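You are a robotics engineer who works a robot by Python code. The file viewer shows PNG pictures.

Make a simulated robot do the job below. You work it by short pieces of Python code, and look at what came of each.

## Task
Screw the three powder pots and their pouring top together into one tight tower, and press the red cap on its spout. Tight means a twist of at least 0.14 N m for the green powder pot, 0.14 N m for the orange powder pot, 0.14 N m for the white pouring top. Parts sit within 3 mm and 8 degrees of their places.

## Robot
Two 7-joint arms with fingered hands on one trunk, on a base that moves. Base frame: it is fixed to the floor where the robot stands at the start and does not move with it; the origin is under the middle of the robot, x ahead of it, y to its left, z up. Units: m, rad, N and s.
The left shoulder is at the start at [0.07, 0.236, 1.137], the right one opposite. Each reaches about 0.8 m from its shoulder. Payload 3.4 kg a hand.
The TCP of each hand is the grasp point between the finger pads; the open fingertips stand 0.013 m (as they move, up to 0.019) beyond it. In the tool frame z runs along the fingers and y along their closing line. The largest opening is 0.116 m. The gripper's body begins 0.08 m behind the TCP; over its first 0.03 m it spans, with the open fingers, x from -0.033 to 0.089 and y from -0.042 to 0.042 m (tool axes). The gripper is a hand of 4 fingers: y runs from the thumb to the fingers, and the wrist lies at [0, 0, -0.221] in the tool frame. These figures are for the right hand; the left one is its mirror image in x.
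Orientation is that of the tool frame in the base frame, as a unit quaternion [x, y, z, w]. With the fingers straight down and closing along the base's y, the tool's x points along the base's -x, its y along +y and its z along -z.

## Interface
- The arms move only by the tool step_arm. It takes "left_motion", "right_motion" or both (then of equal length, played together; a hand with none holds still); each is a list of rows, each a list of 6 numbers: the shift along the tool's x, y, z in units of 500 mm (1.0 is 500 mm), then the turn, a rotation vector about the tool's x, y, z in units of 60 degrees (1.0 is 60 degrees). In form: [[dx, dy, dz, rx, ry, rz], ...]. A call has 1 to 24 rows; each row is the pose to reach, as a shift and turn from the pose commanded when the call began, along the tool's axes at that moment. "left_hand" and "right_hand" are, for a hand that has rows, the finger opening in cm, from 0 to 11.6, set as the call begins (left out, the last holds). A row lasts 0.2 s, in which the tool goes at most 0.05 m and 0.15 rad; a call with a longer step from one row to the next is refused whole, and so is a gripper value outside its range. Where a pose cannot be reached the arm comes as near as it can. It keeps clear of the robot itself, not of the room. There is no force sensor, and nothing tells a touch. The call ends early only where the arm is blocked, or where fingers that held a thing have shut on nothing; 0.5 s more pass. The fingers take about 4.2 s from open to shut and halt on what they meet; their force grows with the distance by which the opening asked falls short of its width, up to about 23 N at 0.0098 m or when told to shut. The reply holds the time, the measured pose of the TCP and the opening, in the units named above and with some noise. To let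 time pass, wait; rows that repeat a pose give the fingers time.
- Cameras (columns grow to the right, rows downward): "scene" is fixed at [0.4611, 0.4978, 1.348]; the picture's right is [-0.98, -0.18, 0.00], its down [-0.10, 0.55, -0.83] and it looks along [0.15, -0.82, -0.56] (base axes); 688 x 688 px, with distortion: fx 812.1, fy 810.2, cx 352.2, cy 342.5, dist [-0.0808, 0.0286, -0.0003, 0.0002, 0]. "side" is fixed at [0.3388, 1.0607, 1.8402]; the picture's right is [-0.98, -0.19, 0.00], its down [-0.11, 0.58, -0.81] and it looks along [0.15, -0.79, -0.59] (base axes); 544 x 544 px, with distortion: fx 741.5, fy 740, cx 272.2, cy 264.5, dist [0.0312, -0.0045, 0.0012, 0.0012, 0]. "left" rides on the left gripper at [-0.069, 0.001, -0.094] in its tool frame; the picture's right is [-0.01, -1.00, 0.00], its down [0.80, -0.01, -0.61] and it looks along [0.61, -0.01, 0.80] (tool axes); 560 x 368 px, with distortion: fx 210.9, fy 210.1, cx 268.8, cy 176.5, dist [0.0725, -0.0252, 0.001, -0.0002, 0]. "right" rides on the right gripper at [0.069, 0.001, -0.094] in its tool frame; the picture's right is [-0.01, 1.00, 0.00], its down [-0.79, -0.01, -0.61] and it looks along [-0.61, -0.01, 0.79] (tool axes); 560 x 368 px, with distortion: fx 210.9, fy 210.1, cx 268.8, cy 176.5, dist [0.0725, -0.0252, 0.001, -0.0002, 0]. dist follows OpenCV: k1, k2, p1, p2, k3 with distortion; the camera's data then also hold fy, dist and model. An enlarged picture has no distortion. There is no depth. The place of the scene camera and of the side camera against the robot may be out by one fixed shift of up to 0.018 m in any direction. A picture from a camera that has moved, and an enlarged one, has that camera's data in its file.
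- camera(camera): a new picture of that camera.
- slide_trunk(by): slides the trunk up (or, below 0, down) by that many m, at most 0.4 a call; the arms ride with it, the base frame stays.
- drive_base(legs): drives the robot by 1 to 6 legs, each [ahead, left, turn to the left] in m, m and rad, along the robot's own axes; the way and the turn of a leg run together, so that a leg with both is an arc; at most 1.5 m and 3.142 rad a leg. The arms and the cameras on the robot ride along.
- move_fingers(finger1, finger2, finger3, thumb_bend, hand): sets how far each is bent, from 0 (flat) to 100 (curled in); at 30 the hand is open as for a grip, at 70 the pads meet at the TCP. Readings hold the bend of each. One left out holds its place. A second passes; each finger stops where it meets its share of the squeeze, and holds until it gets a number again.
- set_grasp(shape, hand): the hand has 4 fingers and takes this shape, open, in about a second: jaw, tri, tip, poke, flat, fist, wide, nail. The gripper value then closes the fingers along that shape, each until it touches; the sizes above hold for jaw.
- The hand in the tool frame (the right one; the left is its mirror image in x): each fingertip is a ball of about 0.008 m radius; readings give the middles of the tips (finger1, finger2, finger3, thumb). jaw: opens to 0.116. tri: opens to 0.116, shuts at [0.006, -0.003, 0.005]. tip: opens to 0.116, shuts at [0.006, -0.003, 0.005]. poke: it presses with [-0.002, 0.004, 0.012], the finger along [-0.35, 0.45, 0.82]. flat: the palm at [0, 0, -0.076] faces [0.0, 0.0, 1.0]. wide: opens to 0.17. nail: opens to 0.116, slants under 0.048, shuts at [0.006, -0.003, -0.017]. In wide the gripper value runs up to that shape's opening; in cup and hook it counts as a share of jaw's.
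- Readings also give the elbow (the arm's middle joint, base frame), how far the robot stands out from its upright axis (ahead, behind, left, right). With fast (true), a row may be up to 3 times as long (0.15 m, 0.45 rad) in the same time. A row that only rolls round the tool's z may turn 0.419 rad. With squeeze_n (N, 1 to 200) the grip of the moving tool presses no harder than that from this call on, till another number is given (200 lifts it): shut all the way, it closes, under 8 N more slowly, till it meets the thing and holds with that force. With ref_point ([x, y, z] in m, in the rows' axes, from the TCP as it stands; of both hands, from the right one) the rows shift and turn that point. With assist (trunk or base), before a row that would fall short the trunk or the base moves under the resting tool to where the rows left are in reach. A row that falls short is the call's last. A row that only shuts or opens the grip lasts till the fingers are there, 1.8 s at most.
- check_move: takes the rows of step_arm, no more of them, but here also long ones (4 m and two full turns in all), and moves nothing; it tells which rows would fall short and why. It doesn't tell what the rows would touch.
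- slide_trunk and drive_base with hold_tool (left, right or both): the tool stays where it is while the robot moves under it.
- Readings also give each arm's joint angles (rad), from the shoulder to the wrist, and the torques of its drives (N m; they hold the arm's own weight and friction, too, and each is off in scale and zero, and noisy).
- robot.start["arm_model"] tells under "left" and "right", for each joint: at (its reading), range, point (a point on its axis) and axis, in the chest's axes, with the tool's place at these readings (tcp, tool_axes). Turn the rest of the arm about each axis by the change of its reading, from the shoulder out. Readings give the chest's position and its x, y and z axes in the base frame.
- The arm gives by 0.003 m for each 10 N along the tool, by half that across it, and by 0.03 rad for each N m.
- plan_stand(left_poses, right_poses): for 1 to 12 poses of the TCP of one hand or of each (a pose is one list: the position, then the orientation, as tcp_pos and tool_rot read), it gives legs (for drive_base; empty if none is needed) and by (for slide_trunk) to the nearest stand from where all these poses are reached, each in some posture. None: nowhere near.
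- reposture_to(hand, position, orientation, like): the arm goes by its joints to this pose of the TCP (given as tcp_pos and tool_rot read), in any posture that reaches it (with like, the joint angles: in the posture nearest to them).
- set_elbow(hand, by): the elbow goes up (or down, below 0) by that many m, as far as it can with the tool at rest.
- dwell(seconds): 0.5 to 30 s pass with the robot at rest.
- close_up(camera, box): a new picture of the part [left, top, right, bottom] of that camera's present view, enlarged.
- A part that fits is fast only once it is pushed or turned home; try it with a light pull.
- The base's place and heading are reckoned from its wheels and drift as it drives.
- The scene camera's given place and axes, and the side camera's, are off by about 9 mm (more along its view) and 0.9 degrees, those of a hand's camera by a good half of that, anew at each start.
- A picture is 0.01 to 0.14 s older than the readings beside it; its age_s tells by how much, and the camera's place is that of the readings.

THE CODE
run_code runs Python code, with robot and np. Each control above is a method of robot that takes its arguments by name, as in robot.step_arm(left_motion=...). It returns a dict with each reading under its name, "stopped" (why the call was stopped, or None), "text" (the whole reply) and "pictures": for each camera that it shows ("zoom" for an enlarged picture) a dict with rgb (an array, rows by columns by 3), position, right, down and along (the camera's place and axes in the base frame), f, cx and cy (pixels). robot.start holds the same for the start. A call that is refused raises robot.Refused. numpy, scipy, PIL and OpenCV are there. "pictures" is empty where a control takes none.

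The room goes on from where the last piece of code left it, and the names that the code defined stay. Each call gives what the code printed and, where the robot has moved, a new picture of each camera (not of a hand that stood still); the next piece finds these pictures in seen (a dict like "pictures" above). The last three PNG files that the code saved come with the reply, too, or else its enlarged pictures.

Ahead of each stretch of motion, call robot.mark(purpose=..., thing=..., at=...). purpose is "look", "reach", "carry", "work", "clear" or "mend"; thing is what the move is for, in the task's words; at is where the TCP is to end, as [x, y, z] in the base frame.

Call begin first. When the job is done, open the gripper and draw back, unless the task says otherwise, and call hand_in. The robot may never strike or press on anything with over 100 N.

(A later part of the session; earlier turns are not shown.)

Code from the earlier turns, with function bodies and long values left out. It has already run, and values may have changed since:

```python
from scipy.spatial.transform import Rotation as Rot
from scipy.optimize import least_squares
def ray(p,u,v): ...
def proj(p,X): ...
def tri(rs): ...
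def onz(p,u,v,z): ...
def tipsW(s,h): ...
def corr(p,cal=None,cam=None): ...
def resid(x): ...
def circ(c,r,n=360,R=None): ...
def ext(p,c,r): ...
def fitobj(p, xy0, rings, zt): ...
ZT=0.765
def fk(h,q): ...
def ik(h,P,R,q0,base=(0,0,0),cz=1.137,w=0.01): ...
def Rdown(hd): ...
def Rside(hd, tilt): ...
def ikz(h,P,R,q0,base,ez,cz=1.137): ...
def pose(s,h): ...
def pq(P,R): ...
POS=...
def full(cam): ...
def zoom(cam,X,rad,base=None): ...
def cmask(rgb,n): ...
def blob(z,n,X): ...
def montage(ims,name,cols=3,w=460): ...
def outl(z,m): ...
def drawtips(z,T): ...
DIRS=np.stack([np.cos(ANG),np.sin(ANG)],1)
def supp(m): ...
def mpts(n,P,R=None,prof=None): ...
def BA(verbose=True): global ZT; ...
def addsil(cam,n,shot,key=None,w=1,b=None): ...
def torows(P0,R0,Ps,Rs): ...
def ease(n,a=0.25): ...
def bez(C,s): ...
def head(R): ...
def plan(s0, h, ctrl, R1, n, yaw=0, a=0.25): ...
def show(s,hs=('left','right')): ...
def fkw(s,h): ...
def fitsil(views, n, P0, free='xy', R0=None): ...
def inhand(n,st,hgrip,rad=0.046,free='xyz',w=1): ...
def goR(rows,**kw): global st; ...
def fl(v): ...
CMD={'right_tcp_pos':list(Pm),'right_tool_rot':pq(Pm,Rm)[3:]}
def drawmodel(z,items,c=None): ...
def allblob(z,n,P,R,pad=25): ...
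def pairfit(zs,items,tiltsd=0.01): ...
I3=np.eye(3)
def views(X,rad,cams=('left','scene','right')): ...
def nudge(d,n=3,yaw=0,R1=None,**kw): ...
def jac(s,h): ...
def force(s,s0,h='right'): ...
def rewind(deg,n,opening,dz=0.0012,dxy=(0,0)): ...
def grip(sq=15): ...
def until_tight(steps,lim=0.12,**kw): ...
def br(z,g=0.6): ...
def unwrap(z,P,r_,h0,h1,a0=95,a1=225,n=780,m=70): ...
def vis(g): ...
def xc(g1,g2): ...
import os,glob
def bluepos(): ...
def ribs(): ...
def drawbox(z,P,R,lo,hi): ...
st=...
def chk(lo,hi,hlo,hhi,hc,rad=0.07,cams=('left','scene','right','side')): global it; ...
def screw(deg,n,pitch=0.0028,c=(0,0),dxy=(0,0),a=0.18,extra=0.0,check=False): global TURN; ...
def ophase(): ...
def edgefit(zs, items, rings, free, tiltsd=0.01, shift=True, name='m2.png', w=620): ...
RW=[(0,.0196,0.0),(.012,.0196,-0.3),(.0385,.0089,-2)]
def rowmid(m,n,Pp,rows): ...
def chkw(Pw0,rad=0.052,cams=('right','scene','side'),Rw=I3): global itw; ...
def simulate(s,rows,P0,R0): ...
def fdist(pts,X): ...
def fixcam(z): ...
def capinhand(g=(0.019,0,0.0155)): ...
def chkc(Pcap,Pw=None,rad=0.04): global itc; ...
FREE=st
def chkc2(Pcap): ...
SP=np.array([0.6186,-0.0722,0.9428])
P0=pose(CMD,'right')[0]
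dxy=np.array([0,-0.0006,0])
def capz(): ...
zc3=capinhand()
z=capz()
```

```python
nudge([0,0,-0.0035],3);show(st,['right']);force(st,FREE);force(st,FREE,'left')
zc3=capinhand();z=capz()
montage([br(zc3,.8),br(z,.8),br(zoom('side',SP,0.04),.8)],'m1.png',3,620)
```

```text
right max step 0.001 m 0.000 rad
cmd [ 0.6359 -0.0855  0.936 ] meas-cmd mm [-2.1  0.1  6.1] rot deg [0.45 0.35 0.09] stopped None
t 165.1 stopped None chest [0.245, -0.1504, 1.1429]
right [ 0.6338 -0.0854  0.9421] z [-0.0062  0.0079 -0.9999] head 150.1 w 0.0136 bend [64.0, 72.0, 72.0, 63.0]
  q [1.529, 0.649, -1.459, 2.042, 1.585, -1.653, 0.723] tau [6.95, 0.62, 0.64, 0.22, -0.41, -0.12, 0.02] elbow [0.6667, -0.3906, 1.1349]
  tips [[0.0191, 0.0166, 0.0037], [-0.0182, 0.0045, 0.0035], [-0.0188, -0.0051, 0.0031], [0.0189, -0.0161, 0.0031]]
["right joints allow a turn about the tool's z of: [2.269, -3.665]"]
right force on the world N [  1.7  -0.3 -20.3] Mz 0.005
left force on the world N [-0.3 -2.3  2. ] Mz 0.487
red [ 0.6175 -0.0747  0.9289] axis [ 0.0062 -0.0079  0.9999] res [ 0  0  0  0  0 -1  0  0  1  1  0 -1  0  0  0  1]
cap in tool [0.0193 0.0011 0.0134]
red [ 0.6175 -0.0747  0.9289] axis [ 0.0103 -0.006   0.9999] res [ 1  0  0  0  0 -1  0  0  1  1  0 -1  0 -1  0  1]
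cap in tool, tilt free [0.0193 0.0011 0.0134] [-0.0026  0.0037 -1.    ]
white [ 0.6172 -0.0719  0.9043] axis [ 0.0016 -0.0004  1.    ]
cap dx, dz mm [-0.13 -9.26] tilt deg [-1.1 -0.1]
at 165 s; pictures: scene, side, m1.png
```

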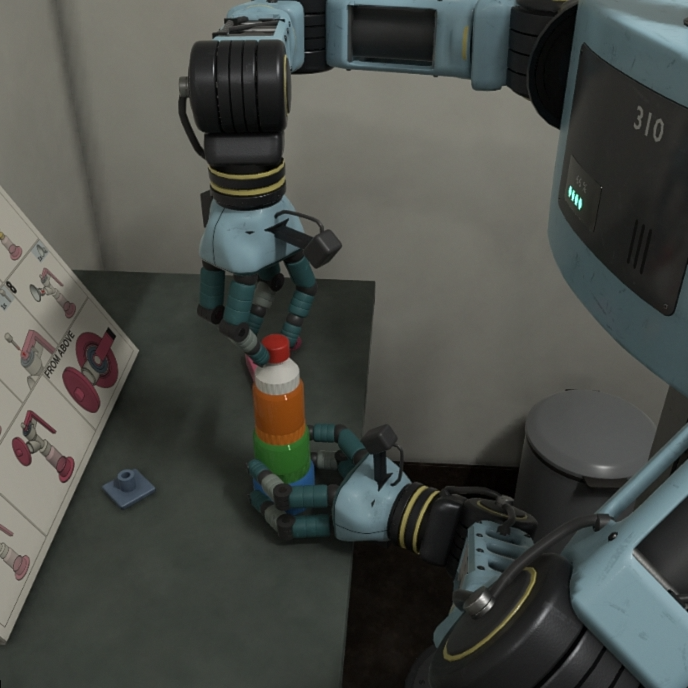

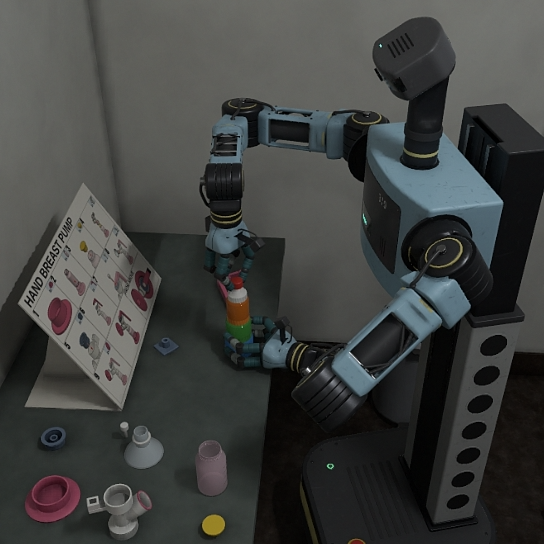

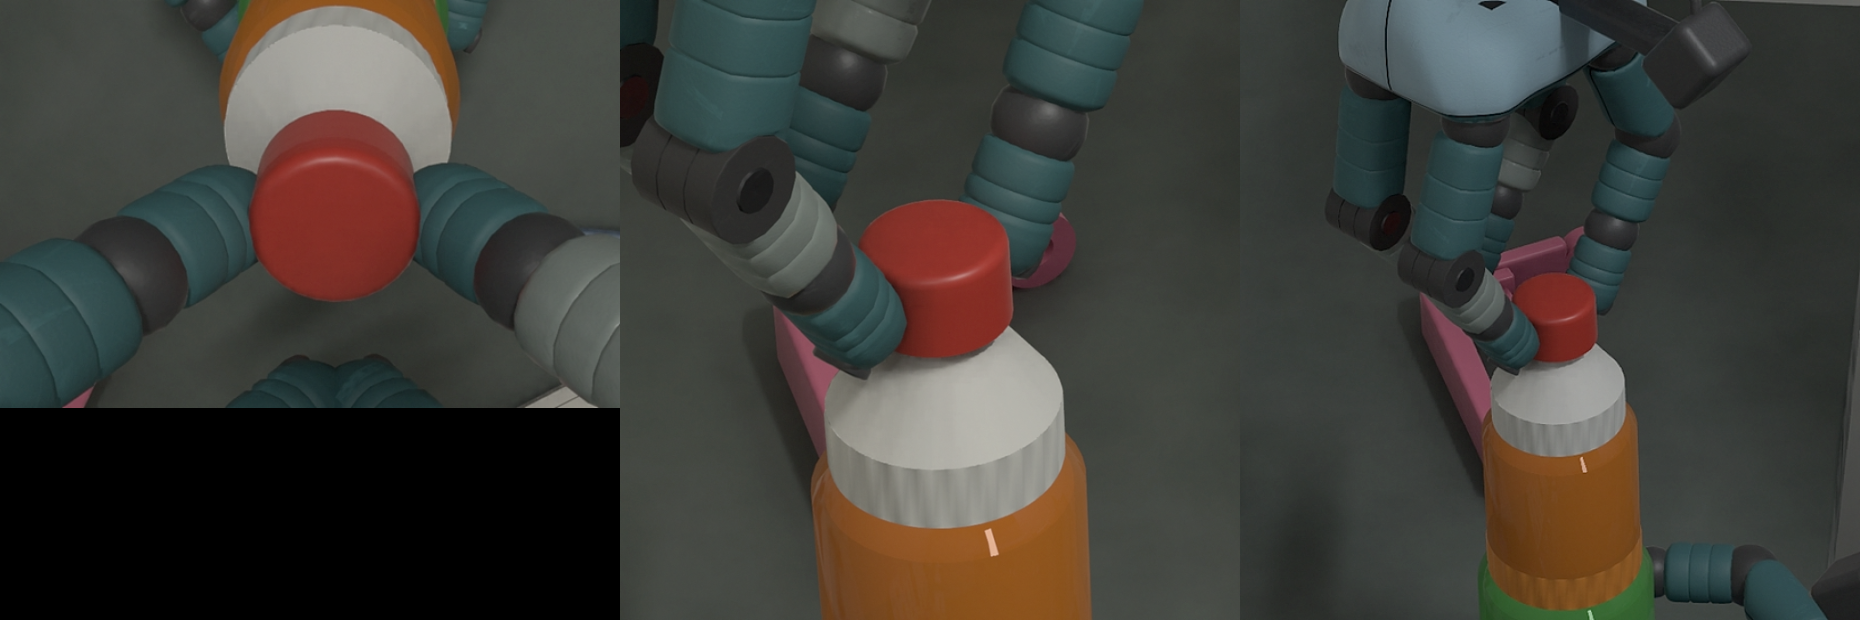

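```python
nudge([0,0,0.0095],4);show(st,['right']);force(st,FREE);force(st,FREE,'left')
zc3=capinhand();z=capz()
montage([br(zc3,.8),br(z,.8),br(zoom('side',SP,0.04),.8)],'m1.png',3,620)
```

```text
right max step 0.003 m 0.000 rad
cmd [ 0.6359 -0.0855  0.9455] meas-cmd mm [-0.7  0.  -1.1] rot deg [ 0.17  0.19 -0.02] stopped None
t 166.2 stopped None chest [0.2469, -0.1507, 1.1413]
right [ 0.6352 -0.0855  0.9444] z [-0.0033  0.003  -1.    ] head 150.0 w 0.0135 bend [64.0, 72.0, 72.0, 63.0]
  q [1.536, 0.644, -1.456, 2.04, 1.59, -1.665, 0.73] tau [14.2, -0.44, 6.19, 0.37, -0.03, 0.03, 0.03] elbow [0.6706, -0.3866, 1.1357]
  tips [[0.0191, 0.0166, 0.0037], [-0.0182, 0.0045, 0.0035], [-0.0188, -0.0051, 0.0031], [0.0188, -0.0158, 0.0039]]
["right joints allow a turn about the tool's z of: [2.269, -3.665]"]
right force on the world N [-0.  -0.1  0.7] Mz -0.003
left force on the world N [0.5 0.9 0.4] Mz -0.281
red [ 0.6194 -0.0751  0.929 ] axis [ 0.0033 -0.003   1.    ] res [ 2  1  0 -1 -1 -1  0  1  2  1  0 -1  0 -1 -1  1]
cap in tool [0.0189 0.001  0.0154]
red [ 0.6193 -0.0751  0.9289] axis [ 0.0198 -0.02    0.9996] res [ 2  1  0 -1 -1 -1  0  1  2  1  0 -1  0 -1  0  1]
cap in tool, tilt free [0.0189 0.0011 0.0156] [-0.0228 -0.0065 -0.9997]
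white [ 0.6183 -0.0721  0.9043] axis [ 0.0022 -0.0002  1.    ]
cap dx, dz mm [-0.93 -8.87] tilt deg [-2.7  2. ]
at 166 s; pictures: scene, left, side, m1.png
```

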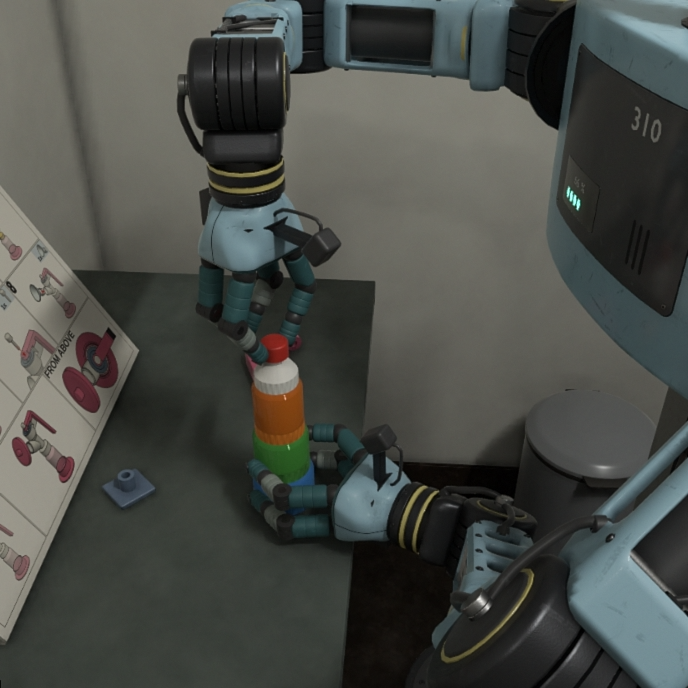

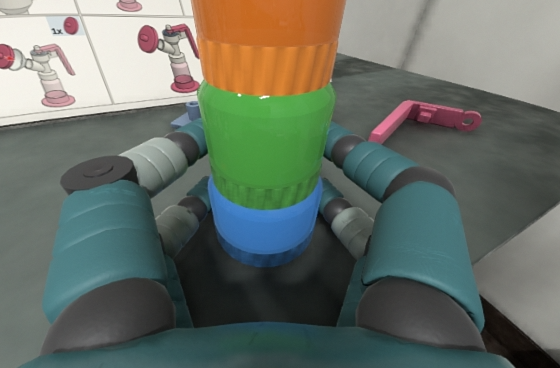

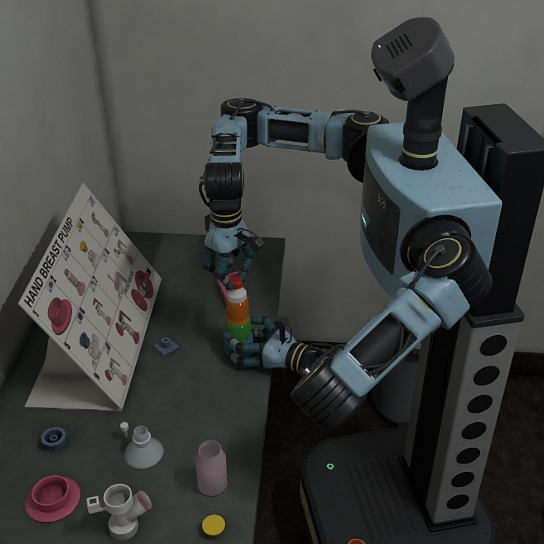

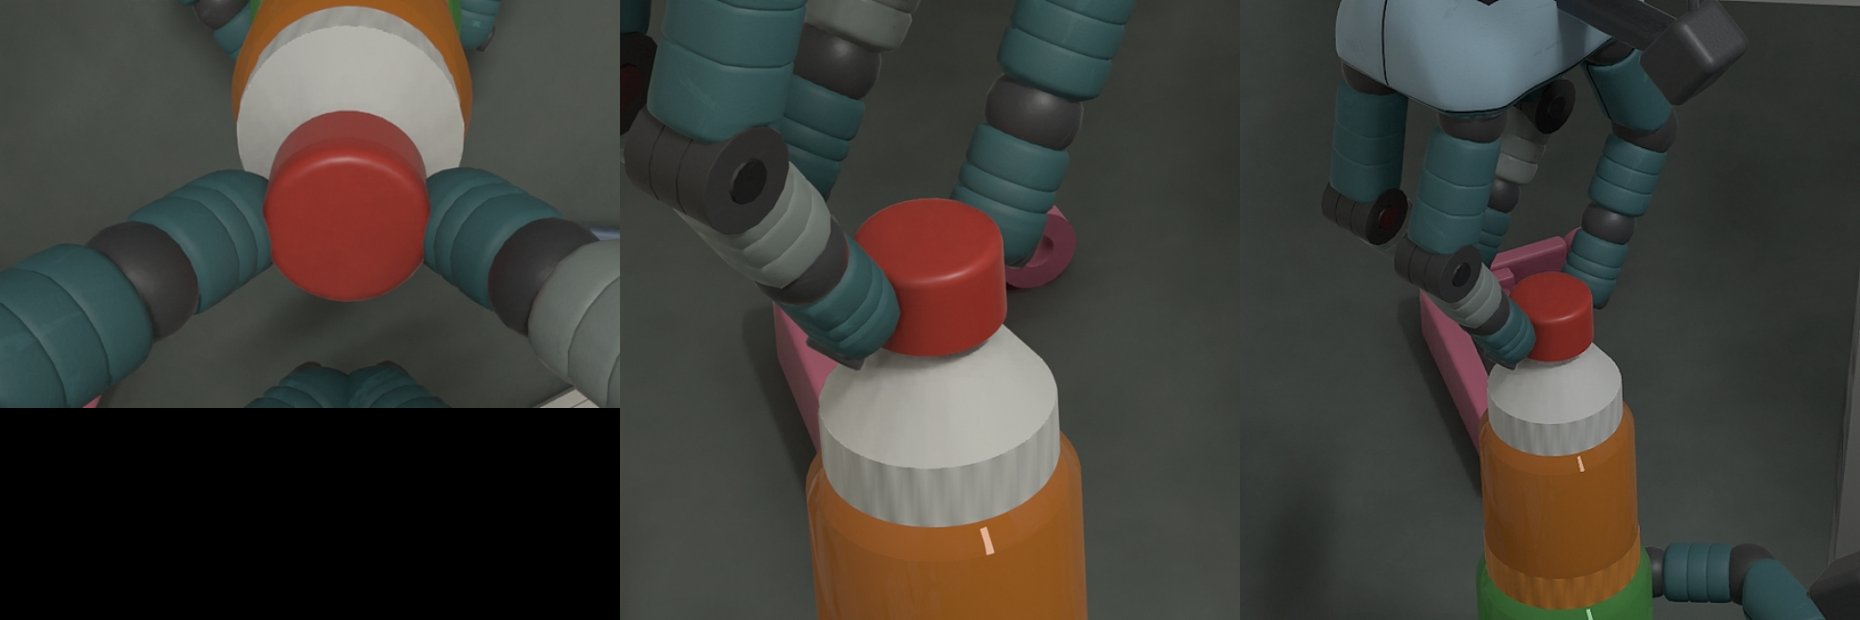

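```python
nudge([0,0,0.0022],2);show(st,['right']);force(st,FREE);force(st,FREE,'left')
zc3=capinhand();z=capz();bluepos()
montage([br(zc3,.8),br(z,.8),br(zoom('side',SP,0.04),.8)],'m1.png',3,620)
```

```text
right max step 0.001 m 0.000 rad
cmd [ 0.6359 -0.0855  0.9477] meas-cmd mm [ 0.1 -0.9 -2.6] rot deg [ 0.    0.   -0.02] stopped None
t 166.8 stopped None chest [0.247, -0.1507, 1.1415]
right [ 0.636  -0.0864  0.9451] z [ 0.  0. -1.] head 150.0 w 0.0131 bend [64.0, 72.0, 72.0, 63.0]
  q [1.538, 0.646, -1.454, 2.044, 1.59, -1.669, 0.731] tau [15.49, -0.45, 7.47, 0.08, 0.19, -0.04, 0.0] elbow [0.6698, -0.3902, 1.1381]
  tips [[0.0191, 0.0166, 0.0037], [-0.0182, 0.0045, 0.0035], [-0.0188, -0.0051, 0.0031], [0.0188, -0.0158, 0.0039]]
["right joints allow a turn about the tool's z of: [2.269, -3.665]"]
right force on the world N [-0.9 -0.6  5.3] Mz 0.021
left force on the world N [ 1.2  0.7 -1.7] Mz -0.164
red [ 0.6203 -0.0761  0.9292] axis [0. 0. 1.] res [ 2  1  0 -1 -1 -1  0  1  2  1  0 -1  0 -1 -1  1]
cap in tool [0.0187 0.0011 0.0159]
red [ 0.6203 -0.076   0.929 ] axis [ 0.0101 -0.0162  0.9998] res [ 2  1  0 -1 -1 -1  0  1  2  1  0 -1 -1 -1  0  1]
cap in tool, tilt free [0.0188 0.0012 0.0161] [-0.0168 -0.009  -0.9998]
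white [ 0.6188 -0.0739  0.9043] axis [ 0.0023 -0.0011  1.    ]
cap dx, dz mm [-0.73 -9.05] tilt deg [-1.2  1.4]
blue [ 0.6174 -0.075   0.7605] axis [0. 0. 1.] res [ 0  0  0  0  1  1  0  0 -1  0  0  0  0  0  0  0]
blue in left tool [ 0.0181  0.0016 -0.0053]
at 167 s; pictures: scene, side, m1.png
```

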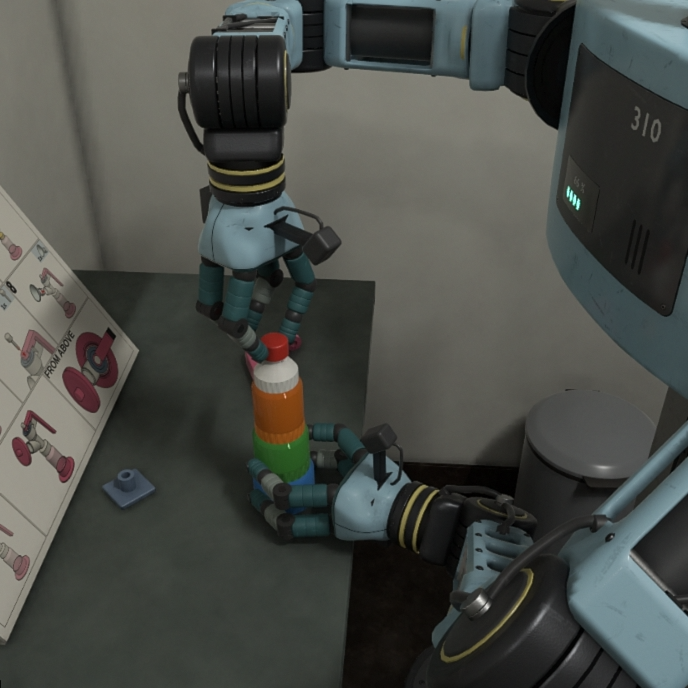

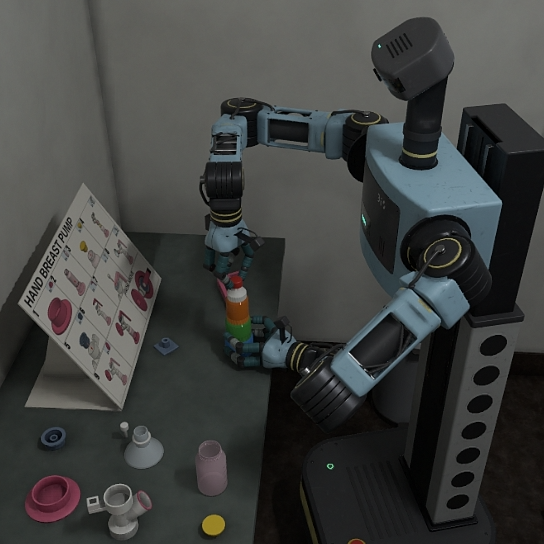

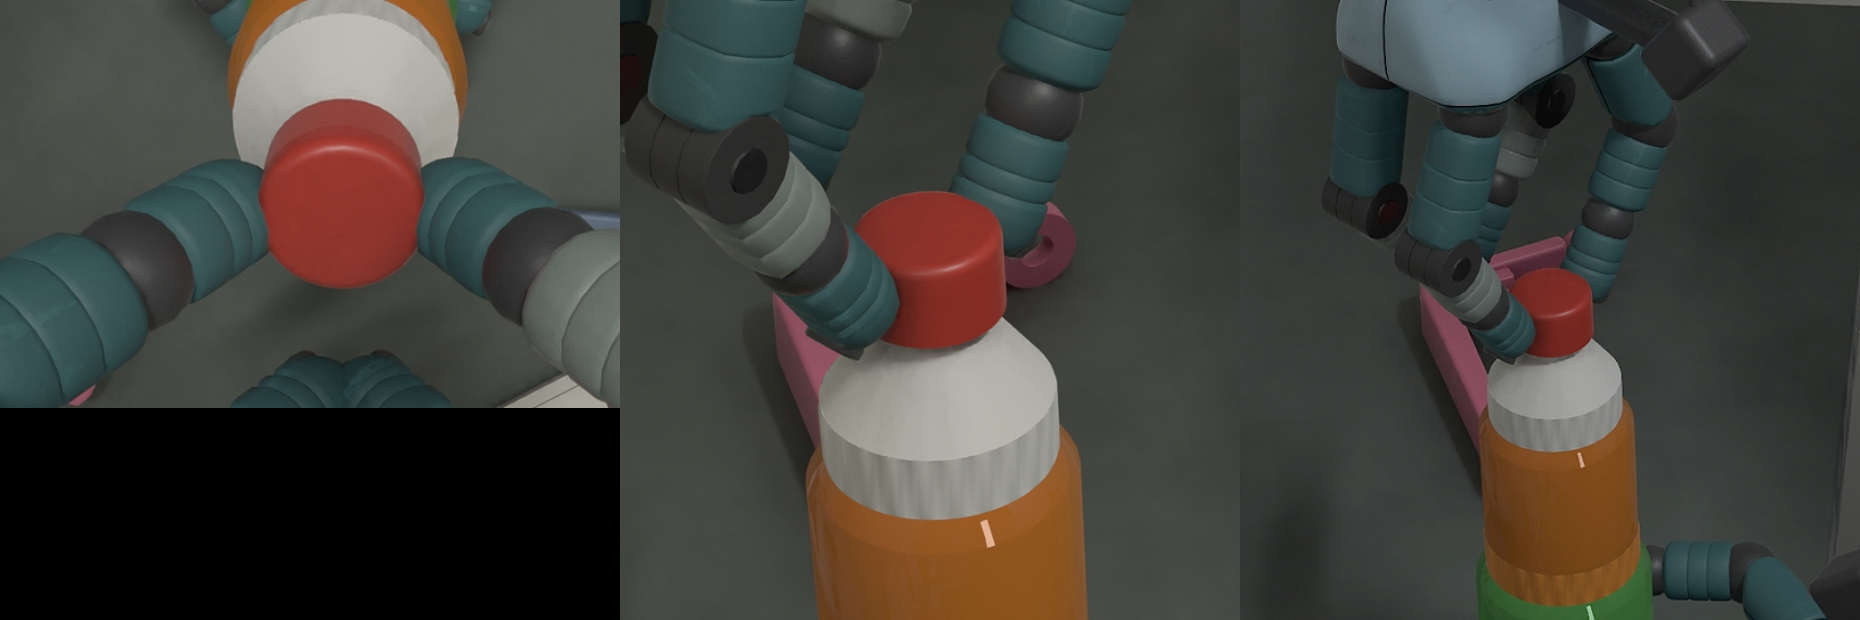

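```python
P0,R0=pose(CMD,'right');Pe=P0+[0.0,-0.14,0.075]
robot.mark(purpose='clear',thing='red cap and the finished tower',at=fl(Pe))
goR([[0.]*6],right_hand=5.5);print(st['right_gripper_width'])
assert st['right_gripper_width']>0.045
st=robot.step_arm(left_motion=[[0.]*6],left_hand=9.0);show(st,['left'])
assert st['left_gripper_width']>0.08
bluepos()
Pl,Rl=pose(st,'left');Ple=Pl-0.10*Rl[:,2]+[0,0.0,0.015]
rl=plan(st,'left',[Ple],None,10)
rr=plan(CMD,'right',[P0+[0,0,0.09],Pe],None,10)
c=robot.check_move(left_motion=rl,right_motion=rr);print(c['text'])
if c['text'].startswith('every row is in reach'):
    robot.mark(purpose='clear',thing='the finished tower',at=fl(Pe))
    st=robot.step_arm(left_motion=rl,right_motion=rr);show(st)
```

```text
cmd [ 0.6359 -0.0855  0.9477] meas-cmd mm [ 0.2 -1.   0. ] rot deg [ 0.    0.   -0.02] stopped None
0.0543
t 169.2 stopped None chest [0.2469, -0.1507, 1.1415]
left [ 0.6219 -0.0773  0.7982] z [ 0.9364 -0.3479 -0.0464] head 166.3 w 0.0909 bend [39.0, 38.0, 39.0, 39.0]
  q [1.031, 0.353, -2.274, 1.838, -1.033, -1.25, -2.552] tau [9.03, -0.44, 5.35, 3.16, -0.59, -0.61, -0.04] elbow [0.3905, 0.2443, 0.9903]
  tips [[-0.0181, 0.0527, 0.0046], [0.0188, 0.0546, 0.005], [0.018, -0.0535, 0.0043], [-0.0181, -0.0531, 0.0044]]
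["left joints allow a turn about the tool's z of: [0.524, -5.76]"]
blue [ 0.6178 -0.0749  0.7591] axis [0. 0. 1.] res [-1 -1  0  0  1  0  0 -1 -1  1  0  0  0  0  0  1]
blue in left tool [ 0.0193  0.0009 -0.0038]
left max step 0.012 m 0.000 rad
right max step 0.022 m 0.000 rad
every row is in reach
left fingertips at the last pose, as now bent (base frame): [[0.552, 0.004, 0.836], [0.55, 0.005, 0.798], [0.512, -0.095, 0.799], [0.515, -0.095, 0.836]]
right fingertips at the last pose, as now bent (base frame): [[0.637, -0.186, 1.018], [0.67, -0.205, 1.018], [0.635, -0.265, 1.019], [0.601, -0.247, 1.019]]
t 171.7 stopped None chest [0.2454, -0.1514, 1.1423]
left [ 0.5283 -0.0426  0.8205] z [ 0.9378 -0.3437 -0.0481] head 164.9 w 0.0906 bend [39.0, 39.0, 39.0, 39.0]
  q [0.853, 0.693, -2.253, 2.121, -1.321, -1.23, -2.695] tau [5.27, 1.84, 3.5, 4.49, -0.72, -0.45, 0.03] elbow [0.3079, 0.299, 0.98]
  tips [[-0.0181, 0.0527, 0.0046], [0.019, 0.0532, 0.0046], [0.018, -0.0535, 0.0043], [-0.0181, -0.0531, 0.0044]]
right [ 0.6355 -0.2232  1.0221] z [ 0.0005  0.0019 -1.    ] head 150.0 w 0.0548 bend [51.0, 51.0, 52.0, 51.0]
  q [1.649, 1.157, -1.272, 2.318, 1.852, -1.815, 0.534] tau [10.05, -0.63, 5.37, -0.71, 0.11, -0.03, 0.02] elbow [0.6076, -0.5174, 1.1622]
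  tips [[0.0193, 0.0348, 0.0046], [-0.0187, 0.0352, 0.0053], [-0.0192, -0.0354, 0.0044], [0.0181, -0.0356, 0.0036]]
["left joints allow a turn about the tool's z of: [0.349, -5.76]", "right joints allow a turn about the tool's z of: [2.443, -3.491]"]
at 172 s; pictures: scene, right, left, side, 580_zoom.png
```

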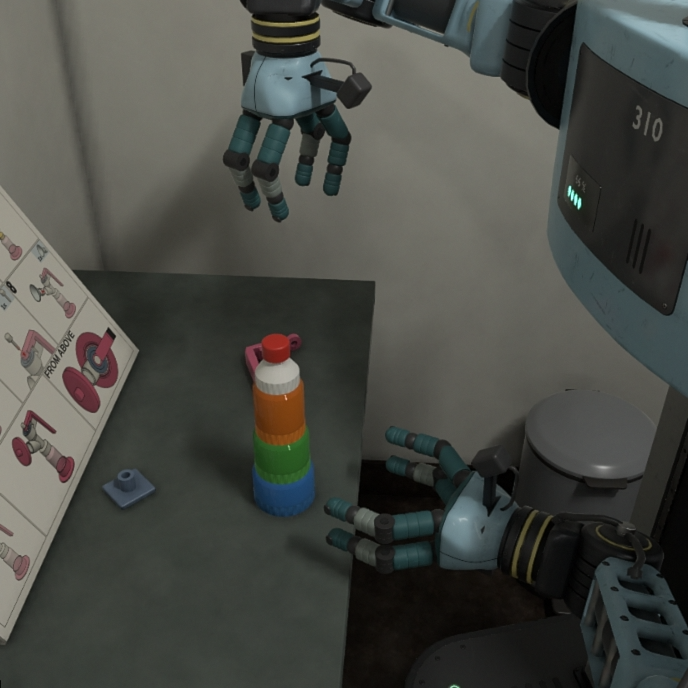

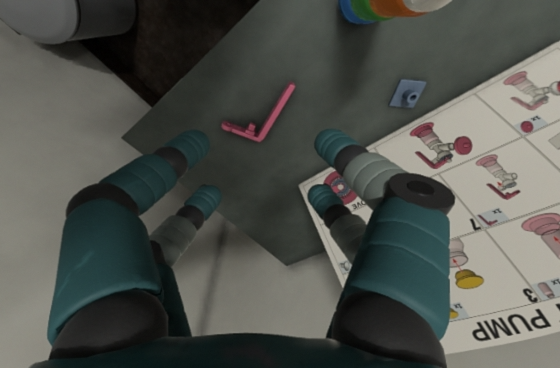

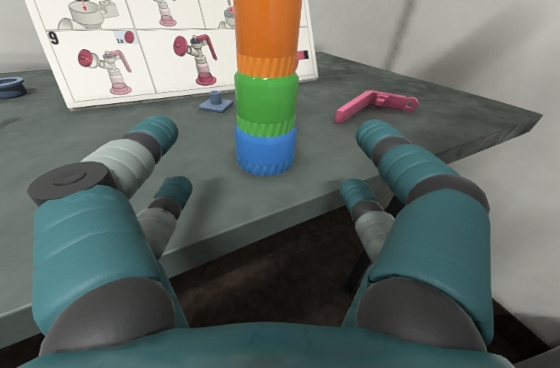

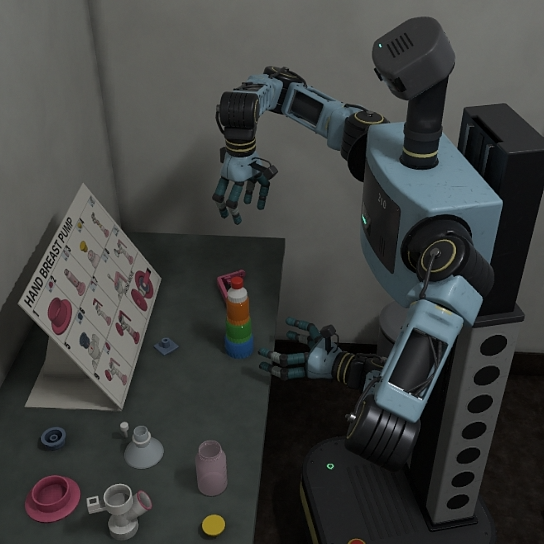

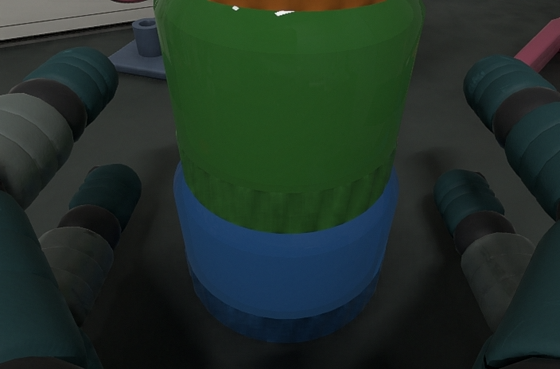

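```python
POS['tower']=np.array([0.618,-0.0742,ZT])
chk('blue','green',0,.041,.045,0.062,('left','scene','side'))
chk('green','orange',.041,.0873,.095,0.075,('left','scene','side'))
z=capz()
montage([br(zoom('scene',POS['tower']+[0,0,.095],0.1),.8),br(z,.8),br(zoom('right',POS['tower']+[0,0,.13],0.07),.8)],'m1.png',3,620)
```

```text
blue [ 0.6177 -0.0744  0.7598] axis [ 0.0103 -0.0036  0.9999]
green [ 0.618  -0.0746  0.801 ] axis [-0.0042  0.0131  0.9999]
   left blue [ 0  0  0 -1  0 -1  0  0  0  1 13 28 50 30 14  1]
   left green [ 0  1  0  0  0  0  1  1  3  6 22 35 52 34 20  3]
   scene blue [-1  0  0  0  1  1  0 -1  0  2 19 61 95 43  7  0]
   scene green [ 0  0  0 -1 -1 -1  0  1  0 -3 18 56 88 42  7 -3]
   side blue [ 0  0  0  0  0  0  0 -1  0  1 11 32 52 25  6  1]
   side green [ 1  1  0  0  1  0  1  1  0  0 10 29 51 26  7 -1]
offset mm [-0.2046 -0.0867 -7.5363]
green [ 0.6183 -0.0745  0.801 ] axis [-0.0076  0.0165  0.9998]
orange [ 0.6182 -0.0747  0.8469] axis [-0.0038  0.021   0.9998]
   left green [ 0  1  0 -1  0  0  1  1  3  5 15 23 32 22 13  2]
   left orange [ 2  0  0 -1  0  0  0  1  6 22 49 68 81 66 46 19]
   scene green [ 1  0 -1 -1  0 -1  0  1  0 -1 16 48 73 35  7 -2]
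   scene orange [ 0  0  0 -1  0  0  0  0 -1 -2 15 42 65 31  6 -3]
   side green [ 0  1  0  0  0  0  0  1  0  0 10 30 51 26  7 -1]
   side orange [ 0  1  0  0  0  0  0  0  0  0 10 28 43 21  5 -1]
offset mm [ 0.3144 -1.0999 -7.8422]
white [ 0.6171 -0.0722  0.9043] axis [ 0.0005 -0.0007  1.    ]
cap dx, dz mm [ 0.17 -9.73] tilt deg [-0.4  0.5]
at 172 s; pictures: m1.png
```

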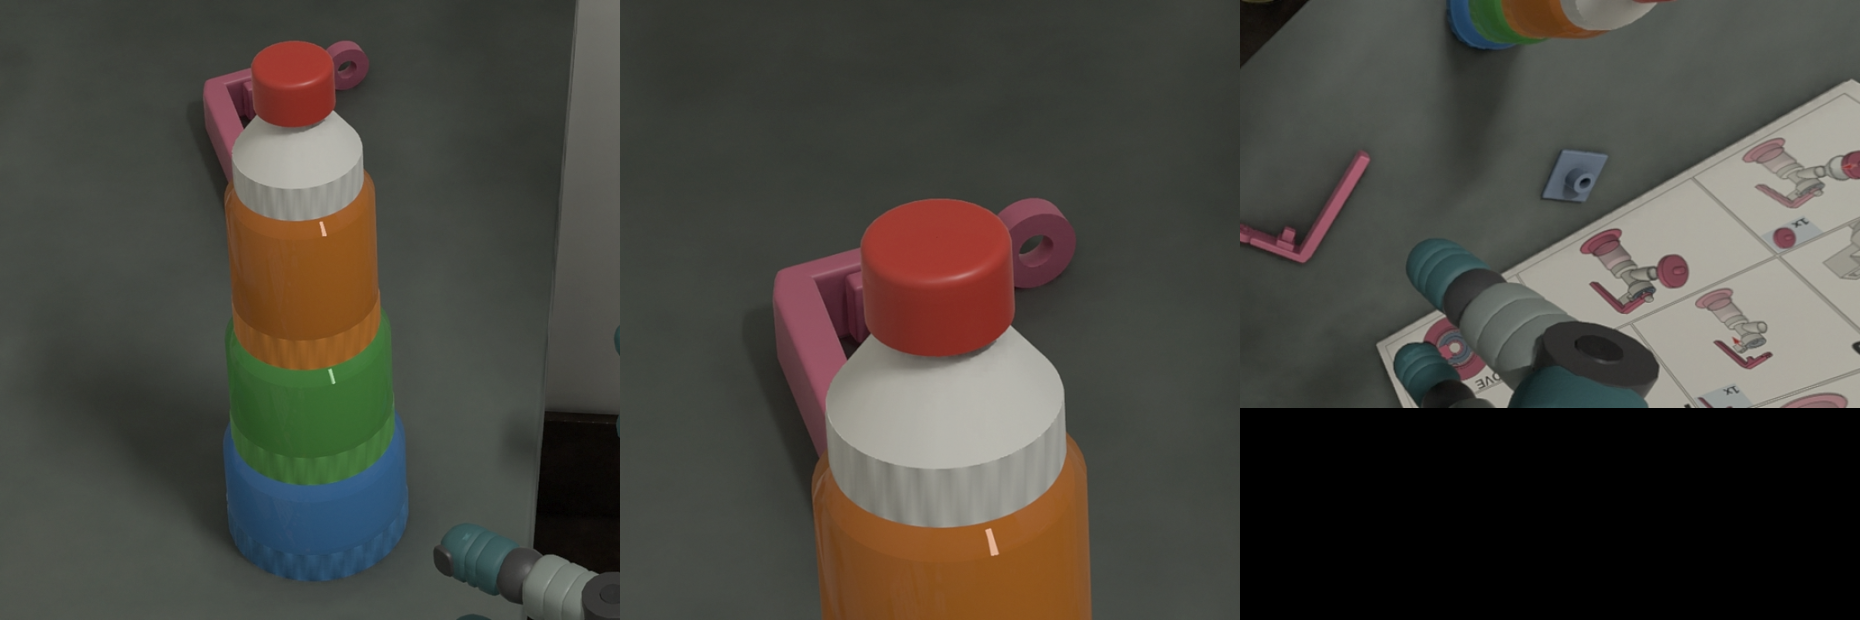

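Request:
hand_in()

```text
Handed in.
```

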